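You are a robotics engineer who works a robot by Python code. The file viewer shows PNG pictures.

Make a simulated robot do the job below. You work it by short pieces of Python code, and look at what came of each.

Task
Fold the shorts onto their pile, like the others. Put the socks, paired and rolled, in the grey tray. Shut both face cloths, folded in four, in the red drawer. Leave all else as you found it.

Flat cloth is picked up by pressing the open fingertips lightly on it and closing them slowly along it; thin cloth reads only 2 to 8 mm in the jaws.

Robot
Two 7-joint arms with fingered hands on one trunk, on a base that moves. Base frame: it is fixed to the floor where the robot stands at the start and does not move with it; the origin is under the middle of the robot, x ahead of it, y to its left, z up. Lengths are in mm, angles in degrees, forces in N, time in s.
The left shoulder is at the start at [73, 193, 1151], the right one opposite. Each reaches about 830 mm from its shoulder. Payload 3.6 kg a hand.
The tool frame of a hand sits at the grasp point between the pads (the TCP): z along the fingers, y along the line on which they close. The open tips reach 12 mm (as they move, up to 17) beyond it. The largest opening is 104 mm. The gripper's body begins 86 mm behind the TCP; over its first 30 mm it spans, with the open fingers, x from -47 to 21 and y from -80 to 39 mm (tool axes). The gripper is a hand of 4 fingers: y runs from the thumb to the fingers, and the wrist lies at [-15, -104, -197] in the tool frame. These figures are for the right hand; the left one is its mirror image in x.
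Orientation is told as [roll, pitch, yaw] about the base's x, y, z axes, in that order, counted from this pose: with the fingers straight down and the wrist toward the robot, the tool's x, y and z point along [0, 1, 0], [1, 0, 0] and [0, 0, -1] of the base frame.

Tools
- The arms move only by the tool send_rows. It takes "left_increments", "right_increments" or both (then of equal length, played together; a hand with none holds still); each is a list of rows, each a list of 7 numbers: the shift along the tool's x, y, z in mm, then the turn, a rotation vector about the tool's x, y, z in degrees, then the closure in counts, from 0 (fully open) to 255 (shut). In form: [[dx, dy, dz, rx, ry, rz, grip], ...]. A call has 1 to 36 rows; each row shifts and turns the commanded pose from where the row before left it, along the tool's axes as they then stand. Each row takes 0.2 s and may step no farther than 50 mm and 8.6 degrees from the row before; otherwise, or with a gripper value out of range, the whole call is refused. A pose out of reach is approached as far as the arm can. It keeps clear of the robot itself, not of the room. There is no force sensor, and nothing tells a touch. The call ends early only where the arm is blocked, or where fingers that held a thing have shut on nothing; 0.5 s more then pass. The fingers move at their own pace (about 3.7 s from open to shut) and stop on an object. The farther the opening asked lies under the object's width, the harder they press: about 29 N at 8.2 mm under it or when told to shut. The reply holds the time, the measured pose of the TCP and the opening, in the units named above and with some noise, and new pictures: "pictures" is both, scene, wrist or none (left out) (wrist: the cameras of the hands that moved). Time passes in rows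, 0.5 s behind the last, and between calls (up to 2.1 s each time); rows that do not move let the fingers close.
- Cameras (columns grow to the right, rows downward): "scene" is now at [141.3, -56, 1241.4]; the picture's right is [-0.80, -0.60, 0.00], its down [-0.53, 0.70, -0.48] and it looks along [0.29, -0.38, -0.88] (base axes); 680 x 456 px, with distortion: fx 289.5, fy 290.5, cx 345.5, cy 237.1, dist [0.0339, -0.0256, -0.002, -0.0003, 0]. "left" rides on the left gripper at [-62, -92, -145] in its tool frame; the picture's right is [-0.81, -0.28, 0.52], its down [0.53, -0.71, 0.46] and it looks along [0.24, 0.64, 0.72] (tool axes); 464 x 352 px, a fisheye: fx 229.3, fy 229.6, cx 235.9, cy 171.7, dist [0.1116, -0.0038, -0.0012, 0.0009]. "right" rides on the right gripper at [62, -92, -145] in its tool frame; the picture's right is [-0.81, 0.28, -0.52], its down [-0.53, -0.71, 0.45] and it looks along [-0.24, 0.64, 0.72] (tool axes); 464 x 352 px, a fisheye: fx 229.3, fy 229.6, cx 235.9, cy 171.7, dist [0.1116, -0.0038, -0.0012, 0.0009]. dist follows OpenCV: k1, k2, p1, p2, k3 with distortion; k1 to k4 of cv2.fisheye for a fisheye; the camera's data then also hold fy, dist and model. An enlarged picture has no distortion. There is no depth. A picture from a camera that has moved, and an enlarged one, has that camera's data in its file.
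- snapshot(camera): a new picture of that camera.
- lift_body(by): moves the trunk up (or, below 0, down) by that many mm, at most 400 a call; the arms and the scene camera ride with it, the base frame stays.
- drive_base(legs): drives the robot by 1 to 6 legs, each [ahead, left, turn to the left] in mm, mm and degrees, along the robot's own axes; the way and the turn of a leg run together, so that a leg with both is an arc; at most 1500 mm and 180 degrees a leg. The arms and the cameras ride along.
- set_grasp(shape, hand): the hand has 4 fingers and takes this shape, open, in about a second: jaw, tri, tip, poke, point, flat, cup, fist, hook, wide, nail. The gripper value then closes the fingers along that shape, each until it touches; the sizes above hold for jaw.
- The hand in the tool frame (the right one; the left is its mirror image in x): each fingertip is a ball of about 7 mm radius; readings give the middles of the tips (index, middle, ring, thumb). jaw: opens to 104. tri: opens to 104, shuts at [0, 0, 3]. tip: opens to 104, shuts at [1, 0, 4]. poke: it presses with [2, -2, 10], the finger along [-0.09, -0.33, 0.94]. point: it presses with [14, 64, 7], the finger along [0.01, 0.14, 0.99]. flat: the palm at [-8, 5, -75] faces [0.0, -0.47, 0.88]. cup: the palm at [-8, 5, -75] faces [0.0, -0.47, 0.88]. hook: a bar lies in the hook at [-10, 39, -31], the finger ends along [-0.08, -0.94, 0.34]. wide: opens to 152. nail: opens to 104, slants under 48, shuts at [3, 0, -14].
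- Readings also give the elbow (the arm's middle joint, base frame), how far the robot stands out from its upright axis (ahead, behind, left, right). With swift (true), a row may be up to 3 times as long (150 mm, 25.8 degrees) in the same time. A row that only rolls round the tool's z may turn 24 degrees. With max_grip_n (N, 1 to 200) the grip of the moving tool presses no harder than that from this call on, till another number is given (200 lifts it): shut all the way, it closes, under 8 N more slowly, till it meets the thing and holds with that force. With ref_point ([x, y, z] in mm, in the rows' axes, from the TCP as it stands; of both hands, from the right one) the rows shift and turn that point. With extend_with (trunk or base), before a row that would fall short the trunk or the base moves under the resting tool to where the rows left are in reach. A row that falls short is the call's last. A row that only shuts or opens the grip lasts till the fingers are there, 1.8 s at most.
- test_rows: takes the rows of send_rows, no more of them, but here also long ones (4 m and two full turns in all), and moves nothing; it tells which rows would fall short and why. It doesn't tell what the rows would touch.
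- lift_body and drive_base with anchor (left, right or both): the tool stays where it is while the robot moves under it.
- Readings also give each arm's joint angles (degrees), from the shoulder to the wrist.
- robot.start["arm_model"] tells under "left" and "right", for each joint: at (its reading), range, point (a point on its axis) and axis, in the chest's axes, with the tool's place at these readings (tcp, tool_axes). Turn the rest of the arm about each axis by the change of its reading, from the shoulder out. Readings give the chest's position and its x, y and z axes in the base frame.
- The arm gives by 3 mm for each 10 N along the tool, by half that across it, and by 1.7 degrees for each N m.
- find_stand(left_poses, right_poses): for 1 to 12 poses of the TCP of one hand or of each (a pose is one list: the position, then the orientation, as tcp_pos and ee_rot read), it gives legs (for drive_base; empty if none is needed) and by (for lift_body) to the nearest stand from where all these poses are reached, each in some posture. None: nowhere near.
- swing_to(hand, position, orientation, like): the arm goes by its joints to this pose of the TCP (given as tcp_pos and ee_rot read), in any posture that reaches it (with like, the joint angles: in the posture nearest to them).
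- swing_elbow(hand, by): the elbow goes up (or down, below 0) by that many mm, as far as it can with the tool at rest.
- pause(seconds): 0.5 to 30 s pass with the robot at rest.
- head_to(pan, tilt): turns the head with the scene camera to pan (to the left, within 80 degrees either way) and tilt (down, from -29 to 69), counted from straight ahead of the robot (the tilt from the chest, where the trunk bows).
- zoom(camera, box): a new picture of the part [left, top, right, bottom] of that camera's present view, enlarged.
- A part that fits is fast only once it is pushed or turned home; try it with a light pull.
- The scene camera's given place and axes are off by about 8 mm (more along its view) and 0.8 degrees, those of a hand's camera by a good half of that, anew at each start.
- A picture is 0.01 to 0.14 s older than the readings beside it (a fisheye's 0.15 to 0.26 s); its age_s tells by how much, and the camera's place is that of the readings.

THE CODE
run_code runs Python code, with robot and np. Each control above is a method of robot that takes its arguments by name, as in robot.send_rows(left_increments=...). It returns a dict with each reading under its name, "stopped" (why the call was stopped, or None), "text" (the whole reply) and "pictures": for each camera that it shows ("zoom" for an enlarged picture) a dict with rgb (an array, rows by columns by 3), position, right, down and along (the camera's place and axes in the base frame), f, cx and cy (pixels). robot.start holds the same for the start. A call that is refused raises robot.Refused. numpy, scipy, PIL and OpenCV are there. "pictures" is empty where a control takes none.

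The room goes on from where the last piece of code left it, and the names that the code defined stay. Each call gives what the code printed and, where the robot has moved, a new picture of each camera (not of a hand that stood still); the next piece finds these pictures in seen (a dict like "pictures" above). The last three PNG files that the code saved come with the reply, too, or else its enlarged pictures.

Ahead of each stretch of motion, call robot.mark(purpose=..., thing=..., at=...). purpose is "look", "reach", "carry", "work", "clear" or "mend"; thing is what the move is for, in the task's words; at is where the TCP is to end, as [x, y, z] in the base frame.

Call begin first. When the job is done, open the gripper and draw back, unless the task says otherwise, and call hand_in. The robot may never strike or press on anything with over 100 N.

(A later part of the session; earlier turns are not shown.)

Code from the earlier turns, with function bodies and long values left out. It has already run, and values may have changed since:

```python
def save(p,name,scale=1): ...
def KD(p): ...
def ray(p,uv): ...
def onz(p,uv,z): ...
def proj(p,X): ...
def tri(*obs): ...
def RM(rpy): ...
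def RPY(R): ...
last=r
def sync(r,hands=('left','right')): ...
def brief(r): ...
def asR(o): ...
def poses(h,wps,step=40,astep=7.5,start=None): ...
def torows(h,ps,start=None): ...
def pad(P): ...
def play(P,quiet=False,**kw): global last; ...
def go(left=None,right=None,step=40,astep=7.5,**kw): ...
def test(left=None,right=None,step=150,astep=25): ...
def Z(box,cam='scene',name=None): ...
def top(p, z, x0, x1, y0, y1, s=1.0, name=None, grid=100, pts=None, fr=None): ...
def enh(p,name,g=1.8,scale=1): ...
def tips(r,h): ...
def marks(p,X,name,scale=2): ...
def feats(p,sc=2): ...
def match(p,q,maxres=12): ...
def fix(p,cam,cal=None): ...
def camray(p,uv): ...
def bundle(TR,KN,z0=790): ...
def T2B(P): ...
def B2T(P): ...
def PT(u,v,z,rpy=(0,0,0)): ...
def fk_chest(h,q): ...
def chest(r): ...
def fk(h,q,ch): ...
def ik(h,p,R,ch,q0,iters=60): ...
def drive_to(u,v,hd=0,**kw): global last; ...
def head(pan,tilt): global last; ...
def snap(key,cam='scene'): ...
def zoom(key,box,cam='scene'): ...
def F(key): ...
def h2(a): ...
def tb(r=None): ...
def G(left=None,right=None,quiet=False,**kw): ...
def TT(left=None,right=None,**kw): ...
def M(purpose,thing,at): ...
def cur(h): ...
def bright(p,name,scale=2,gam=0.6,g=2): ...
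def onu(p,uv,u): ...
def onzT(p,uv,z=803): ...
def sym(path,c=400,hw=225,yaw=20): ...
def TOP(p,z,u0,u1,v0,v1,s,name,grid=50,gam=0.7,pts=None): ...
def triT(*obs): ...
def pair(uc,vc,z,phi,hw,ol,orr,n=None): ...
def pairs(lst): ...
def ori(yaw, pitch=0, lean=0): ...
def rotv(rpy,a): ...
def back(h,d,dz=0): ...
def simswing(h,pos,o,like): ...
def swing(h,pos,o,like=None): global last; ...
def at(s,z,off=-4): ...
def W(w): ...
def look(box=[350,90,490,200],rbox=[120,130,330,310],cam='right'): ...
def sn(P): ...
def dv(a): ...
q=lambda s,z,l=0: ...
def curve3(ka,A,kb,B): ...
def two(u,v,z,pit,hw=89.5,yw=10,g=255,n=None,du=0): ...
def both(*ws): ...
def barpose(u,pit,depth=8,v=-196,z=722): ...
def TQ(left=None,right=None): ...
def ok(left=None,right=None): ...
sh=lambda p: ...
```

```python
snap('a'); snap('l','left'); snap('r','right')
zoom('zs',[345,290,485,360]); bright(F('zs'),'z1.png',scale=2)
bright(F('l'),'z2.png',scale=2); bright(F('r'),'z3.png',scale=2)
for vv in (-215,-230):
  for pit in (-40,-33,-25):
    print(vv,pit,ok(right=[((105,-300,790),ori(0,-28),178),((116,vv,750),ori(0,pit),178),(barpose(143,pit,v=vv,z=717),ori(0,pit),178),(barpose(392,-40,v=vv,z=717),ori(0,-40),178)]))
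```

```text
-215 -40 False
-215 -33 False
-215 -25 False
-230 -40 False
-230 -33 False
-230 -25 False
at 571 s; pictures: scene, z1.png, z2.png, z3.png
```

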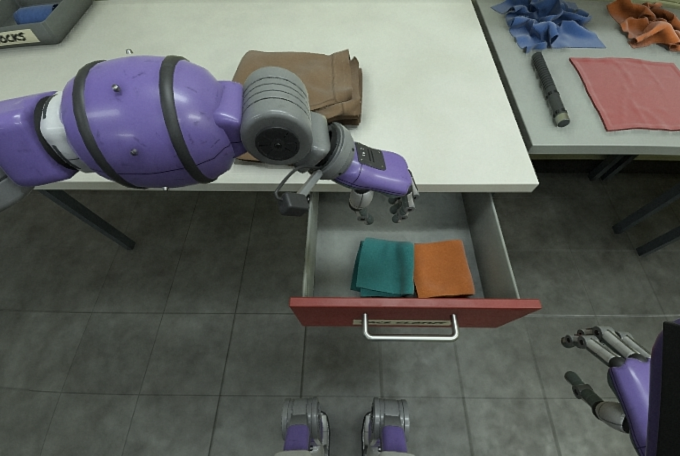

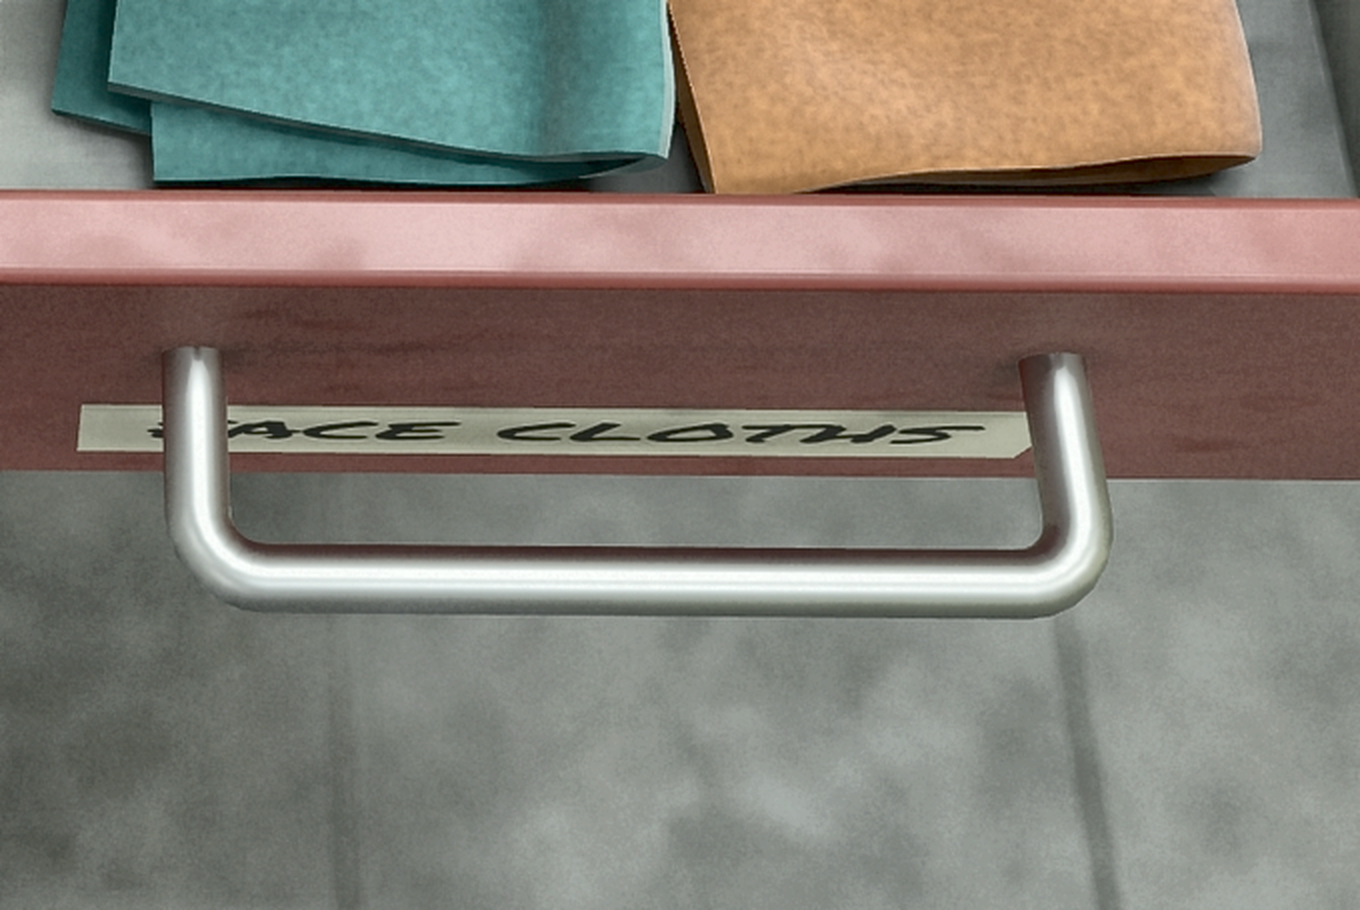

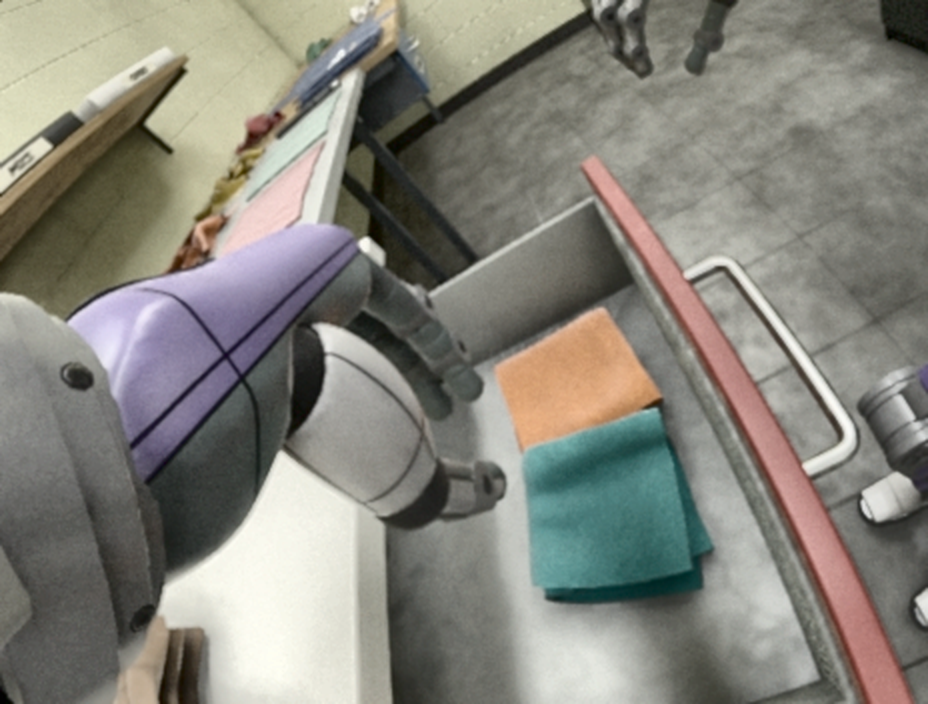

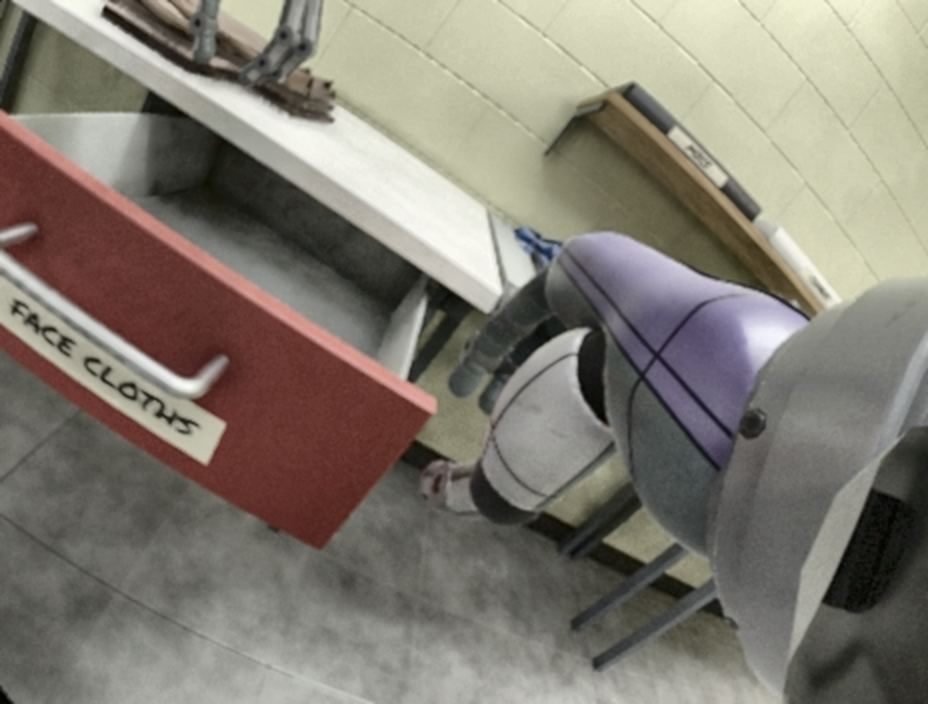

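```python
triT(('zs',h2((1068,570))),('l',h2((727,263))),('r',h2((188,390))))
triT(('zs',h2((220,568))),('l',h2((847,442))))
t=TT(right=[((105,-300,790),ori(0,-28),178),((116,-230,750),ori(0,-33),178),(barpose(143,-33,v=-230,z=717),ori(0,-33),178),(barpose(392,-40,v=-230,z=717),ori(0,-40),178)])
for yaw in (0,15):
  for pit in (-35,-45,-55):
    print(yaw,pit,ok(right=[((140,-345,730),ori(yaw,pit),255),((172,-335,712),ori(yaw,pit),255),((420,-335,712),ori(yaw,-55),255)]))
```

```text
[ 143.5 -285.5  719.6] [2.0, 2.7, 0.7]
[ 143.  -133.9  711.9] [1.8, 1.8]
right hand would fall short: row 2 (row 2: the arm would meet the robot's body; short by 8.0 mm and 0.0 degrees; another posture of the arm reaches the last pose; with extend_with the robot looks for a place from which the rows are in reach)
0 -35 True
0 -45 True
0 -55 True
15 -35 True
15 -45 True
15 -55 True
at 571 s; pictures: scene
```

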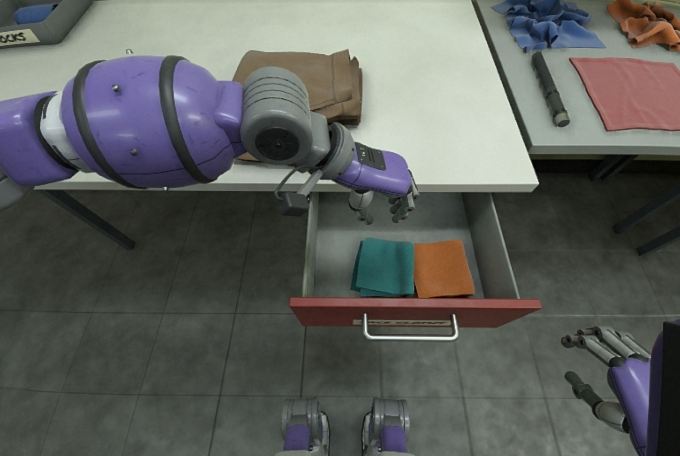

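```python
wr=[((140,-350,725),ori(0,-50),255,5),((165,-340,697),ori(0,-55),255,3)]
wl=[((250,110,930),ori(-30,-20),150,8)]
if ok(left=[wl[0][:3]],right=[w[:3] for w in wr]+[((425,-340,697),ori(0,-55),255)]):
    M('reach','red drawer',(165,-340,697))
    r=G(left=wl,right=wr)
    if not r['stopped']:
        M('work','red drawer',(412,-340,697))
        r=G(right=[((180,-340,697),None,255,2),((380,-340,697),None,255,10),((405,-340,697),None,255,3)])
    zoom('zs',[290,160,560,290]); bright(F('zs'),'z1.png',scale=2)
    snap('r','right'); bright(F('r'),'z2.png',scale=2)
else: print('no')
```

```text
no
at 571 s; pictures: scene
```

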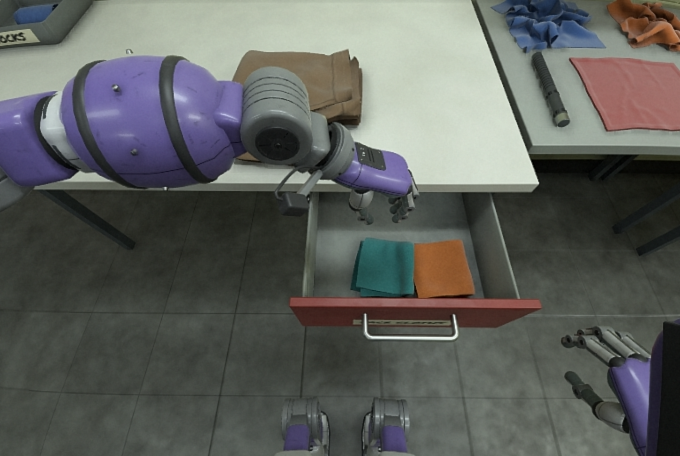

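```python
t=TT(left=[((250,110,930),ori(-30,-20),150)])
t=TT(left=[((320,110,950),ori(-35,-15),150)])
t=TT(right=[((140,-350,725),ori(0,-50),255),((165,-340,697),ori(0,-55),255),((425,-340,697),ori(0,-55),255)])
t=TT(right=[((140,-350,730),ori(0,-42),255),((165,-340,703),ori(0,-45),255),((425,-340,700),ori(0,-55),255)])
```

```text
left hand would fall short: row 2, 3 (row 2: joint 4 at its end (1 is at the shoulder); short by 41.0 mm and 8.0 degrees; the last pose is in reach with the trunk moved by 100.0 mm; with extend_with the robot looks for a place from which the rows are in reach)
every row is in reach
every row is in reach
every row is in reach
at 571 s; pictures: scene
```

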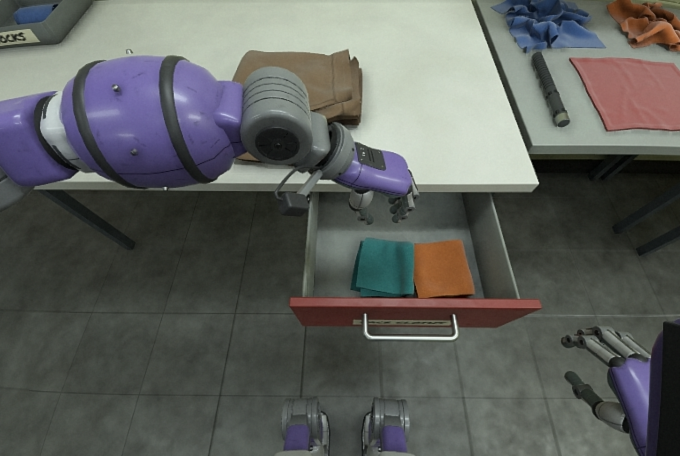

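```python
wl=[((335,200,930),ori(-35,-12),150,9)]
wr=[((140,-350,725),ori(0,-50),255,6),((165,-340,697),ori(0,-55),255,3)]
if ok(left=[wl[0][:3]],right=[w[:3] for w in wr]+[((425,-340,697),ori(0,-55),255)]):
    M('reach','red drawer',(165,-340,697))
    r=G(left=wl,right=wr)
    if not r['stopped']:
        M('work','red drawer',(412,-340,697))
        r=G(right=[((180,-340,697),None,255,2),((380,-340,697),None,255,10),((405,-340,697),None,255,3)])
    zoom('zs',[290,160,560,290]); bright(F('zs'),'z1.png',scale=2)
    snap('r','right'); bright(F('r'),'z2.png',scale=2)
else: print('no')
```

```text
t=572.8 stop=None base=[-96.7 -92.5] hd=0.3 chestz=1164.3
 left: [334.  201.9 930.8] [ -0.2 -12.1 -34.9] w=42.3 g=150 cmd=[335. 200. 930.] lowtip=914.2 q=[94, 97, -78, 126, 93, -29, -10]
 right: [ 165.2 -340.5  697. ] [ -0.2 -55.1  -0.1] w=0.0 g=255 cmd=[ 165. -340.  697.] lowtip=685.6 q=[-6, 48, -46, 98, -113, -73, 142]
t=576.2 stop=None base=[-96.7 -92.5] hd=0.3 chestz=1164.4
 left: [332.7 200.8 931.2] [  0. -12. -35.] w=42.3 g=150 cmd=[335. 200. 930.] lowtip=914.7 q=[94, 97, -78, 126, 92, -29, -9]
 right: [ 397.5 -339.7  698.1] [ -0.4 -55.1   0.2] w=0.3 g=255 cmd=[ 405. -340.  697.] lowtip=682.5 q=[24, 39, -41, 86, -101, -46, 140]
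at 576 s; pictures: scene, right, left, z1.png, z2.png
```

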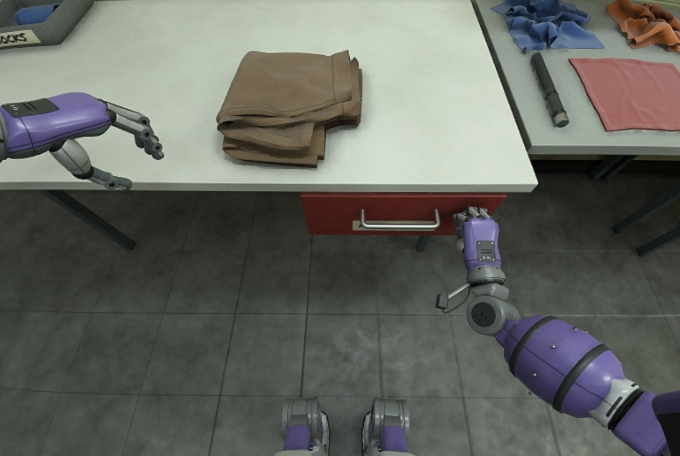

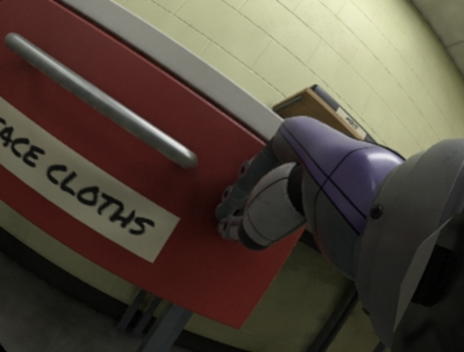

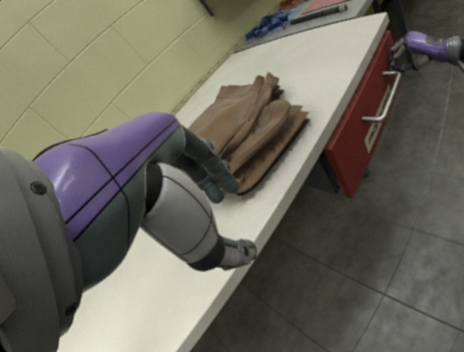

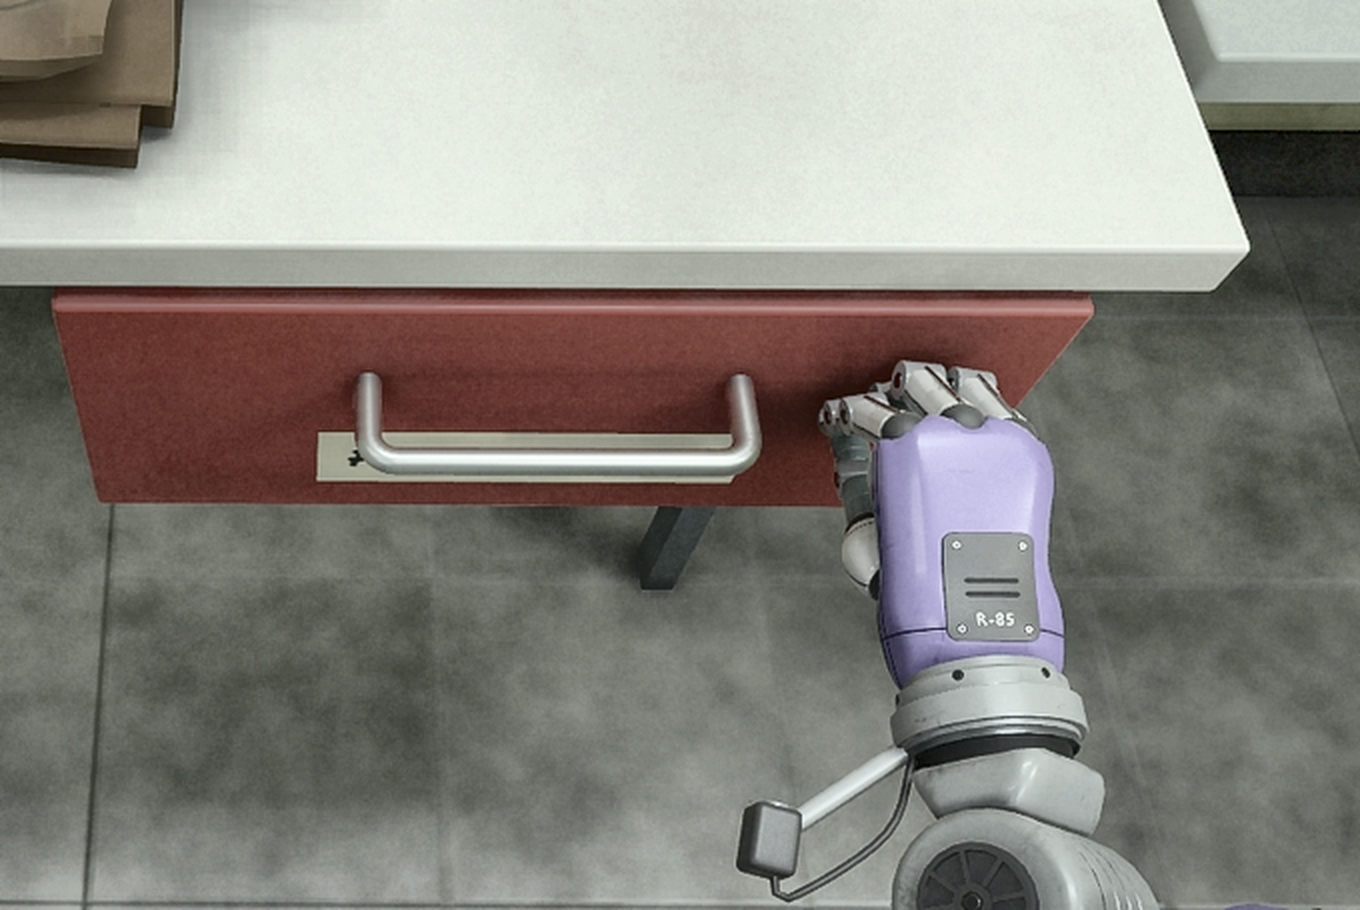

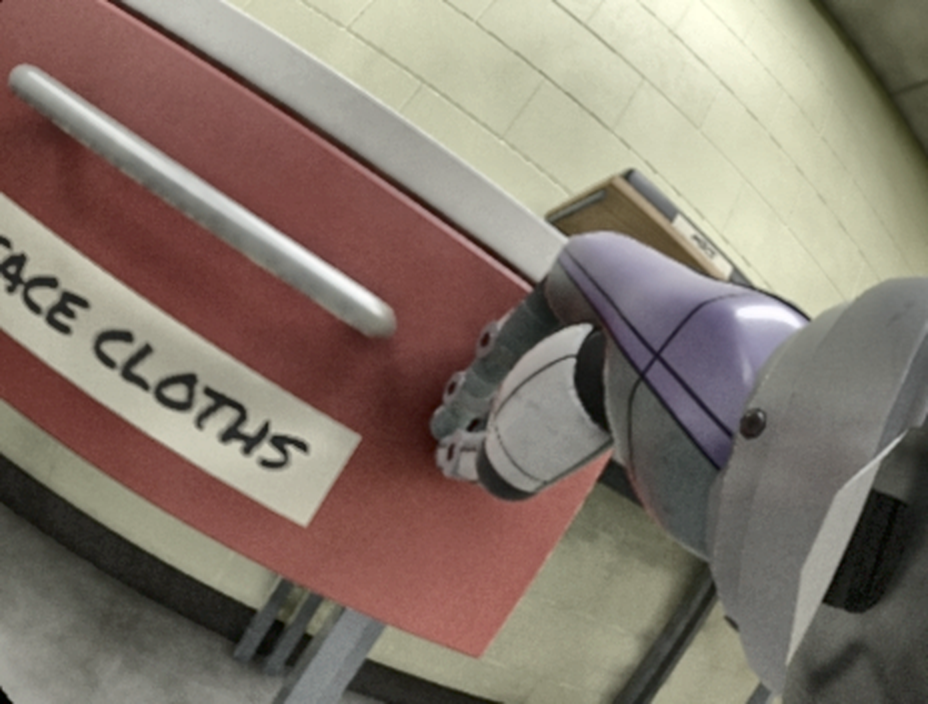

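```python
z=F('zs')
print('bar',onzT(z,h2((550,460)),716),'front top',onzT(z,h2((550,308)),764),'bottom',onzT(z,h2((550,505)),606),'table',onzT(z,h2((550,246)),800.5))
u_=405; prev=B2T(last['right_tcp_pos'])[0]
for du in (11,5,4,4,4):
    u_+=du
    r=G(right=[((u_,-340,697),None,255,2 if du>6 else 1)],quiet=True)
    x=B2T(r['right_tcp_pos'])[0]; print(u_,round(x,1),'lag',round(u_-x,1),r['stopped'])
    if u_-x>10.5 or r['stopped']: break
zoom('zs',[290,160,560,290]); bright(F('zs'),'z1.png',scale=2)
```

```text
bar [ 365.7 -203.7  716. ] front top [ 409.  -199.3  764. ] bottom [ 403.5 -224.   606. ] table [ 411.7 -193.7  800.5]
416 408.4 lag 7.6 None
421 414.0 lag 7.0 None
425 414.7 lag 10.3 None
429 415.7 lag 13.3 None
at 579 s; pictures: scene, right, z1.png
```

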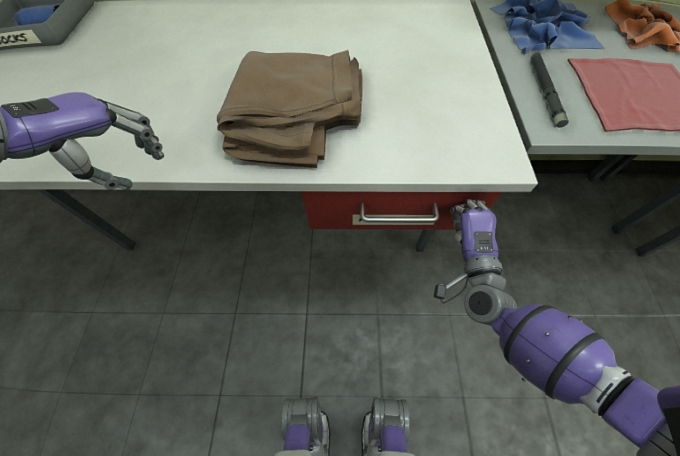

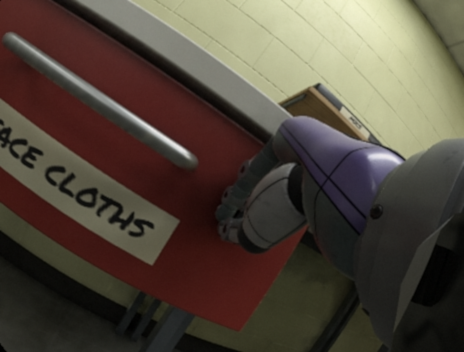

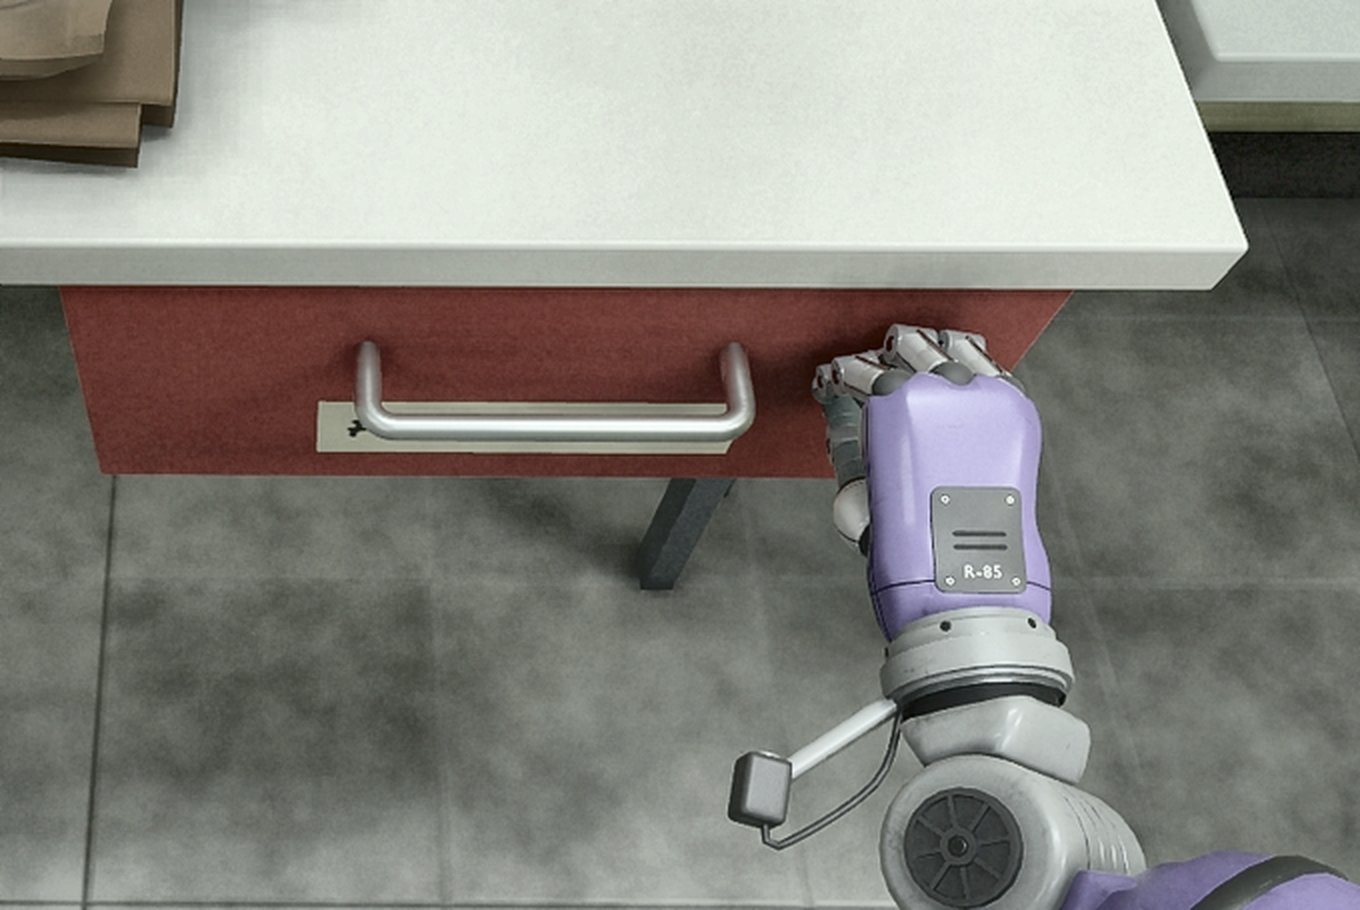

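```python
M('clear','red drawer',(250,-370,790))
r=G(right=[((385,-340,699),ori(0,-55),255,2),((250,-370,790),ori(0,-38),100,6)])
zoom('zs',[290,160,560,290]); bright(F('zs'),'z1.png',scale=2)
z=F('zs')
print('bar',onzT(z,h2((550,427)),717),'bottom',onzT(z,h2((550,476)),606),'table',onzT(z,h2((550,246)),800.5))
zoom('zp',[195,30,385,180]); bright(F('zp'),'z2.png',scale=2)
zoom('zt',[0,0,110,74]); bright(F('zt'),'z3.png',scale=2)
```

```text
t=580.8 stop=None base=[-96.7 -92.5] hd=0.3 chestz=1164.7
 left: [334.1 200.7 930.8] [ -0.1 -12.  -35. ] w=42.3 g=150 cmd=[335. 200. 930.] lowtip=914.3 q=[94, 97, -78, 126, 92, -29, -10]
 right: [ 249.9 -370.2  791.2] [ -0.2 -37.9   0.1] w=63.5 g=100 cmd=[ 250. -370.  790.] lowtip=757.5 q=[-13, 72, -26, 132, -69, -57, 118]
bar [ 382.1 -204.6  717. ] bottom [ 420.6 -225.1  606. ] table [ 412.5 -193.7  800.5]
at 581 s; pictures: scene, right, z1.png, z2.png, z3.png
```

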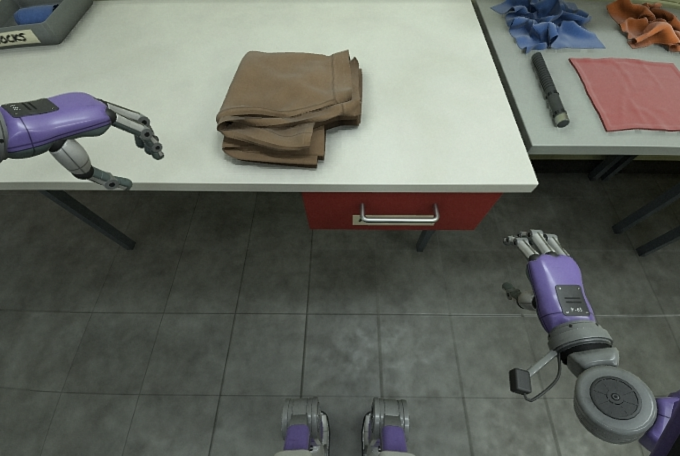

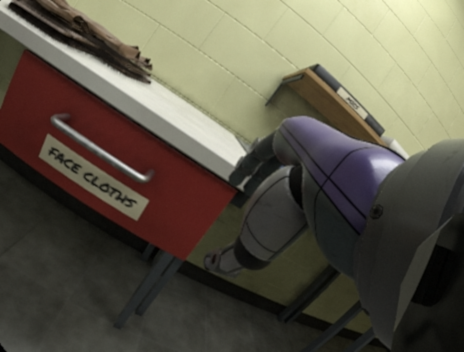

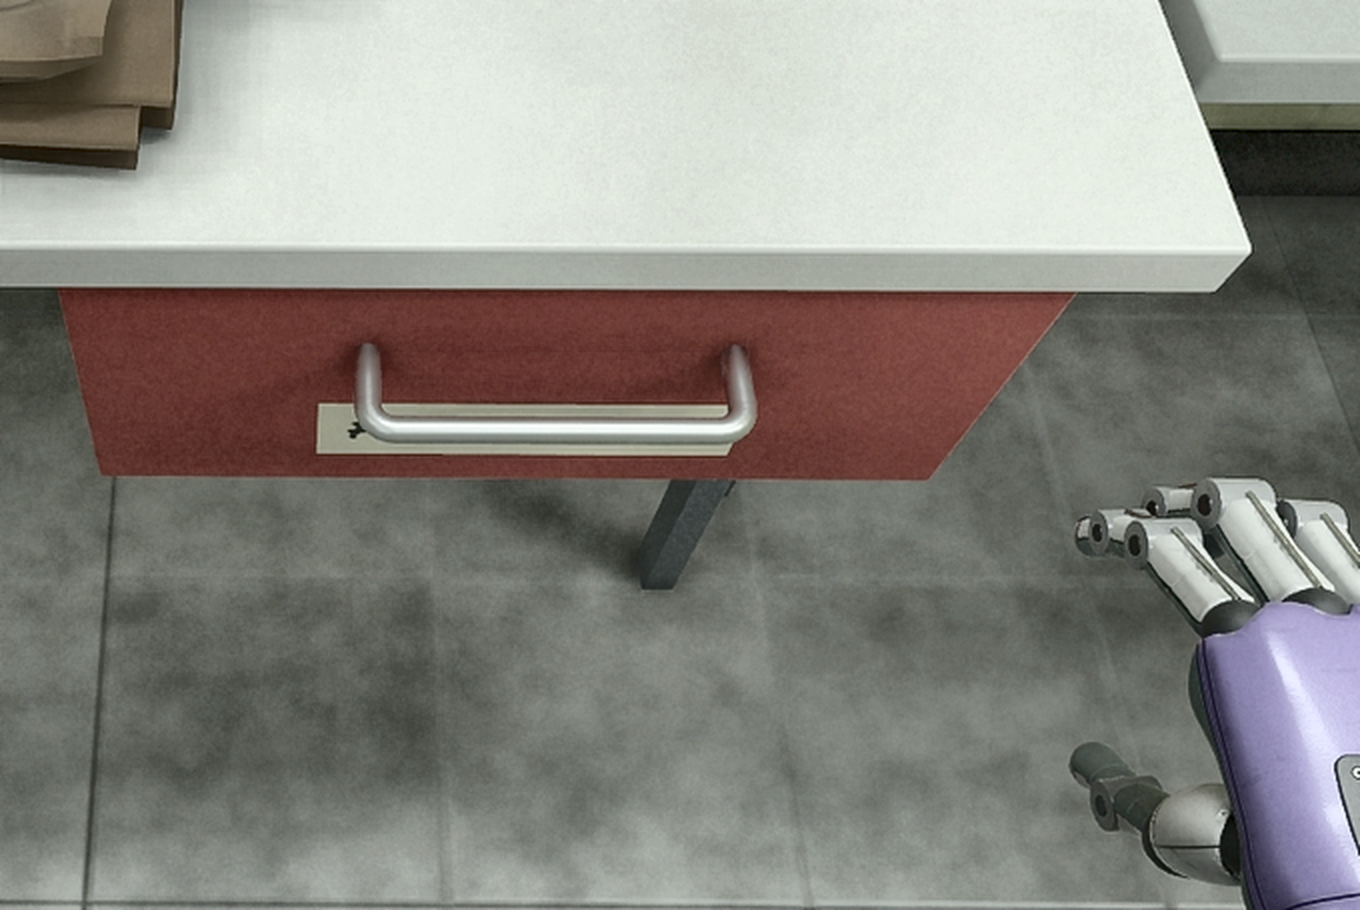

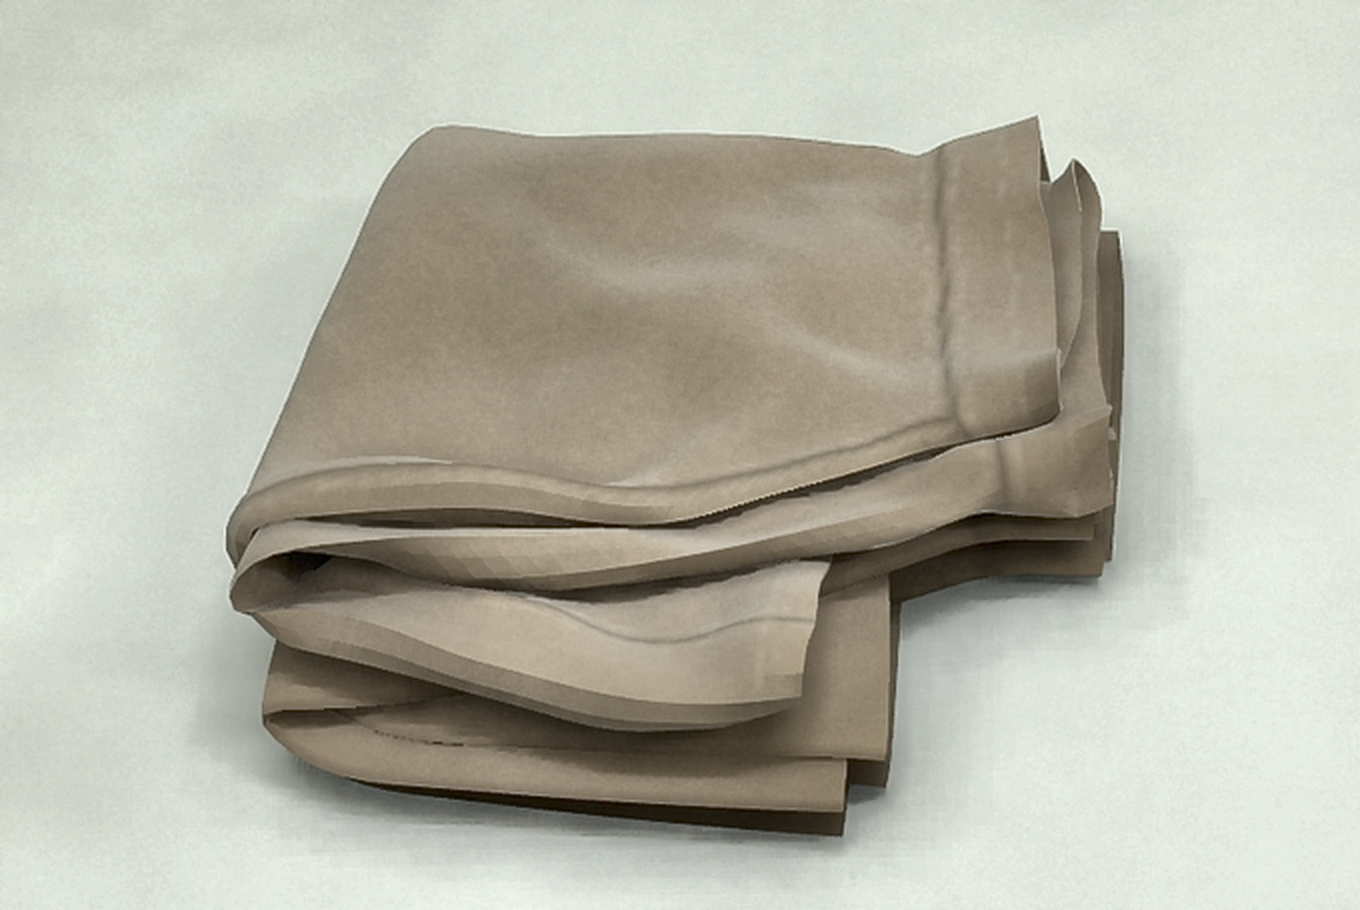

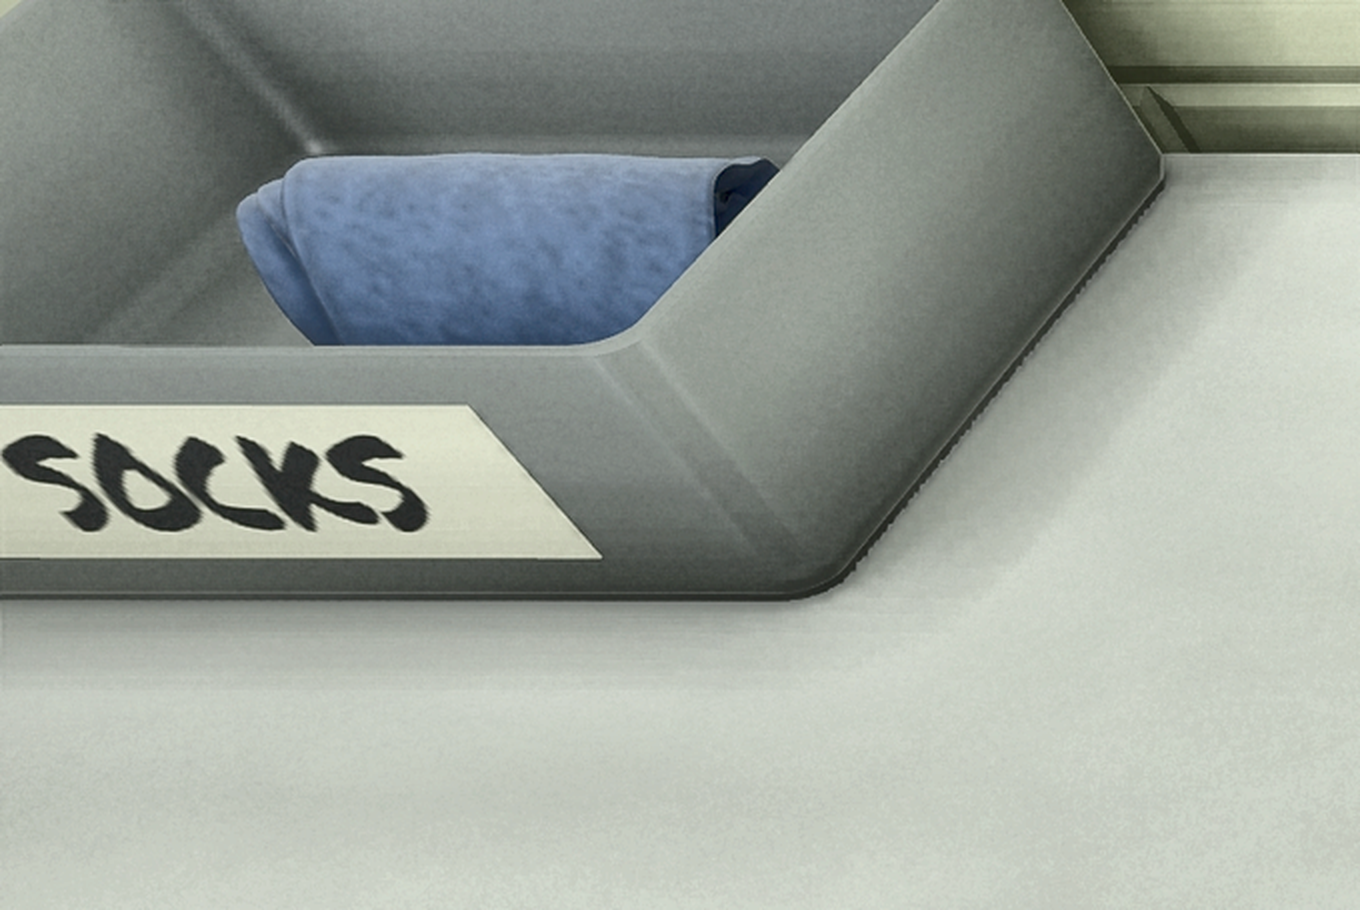

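Request:
hand_in()

```text
Handed in.
```

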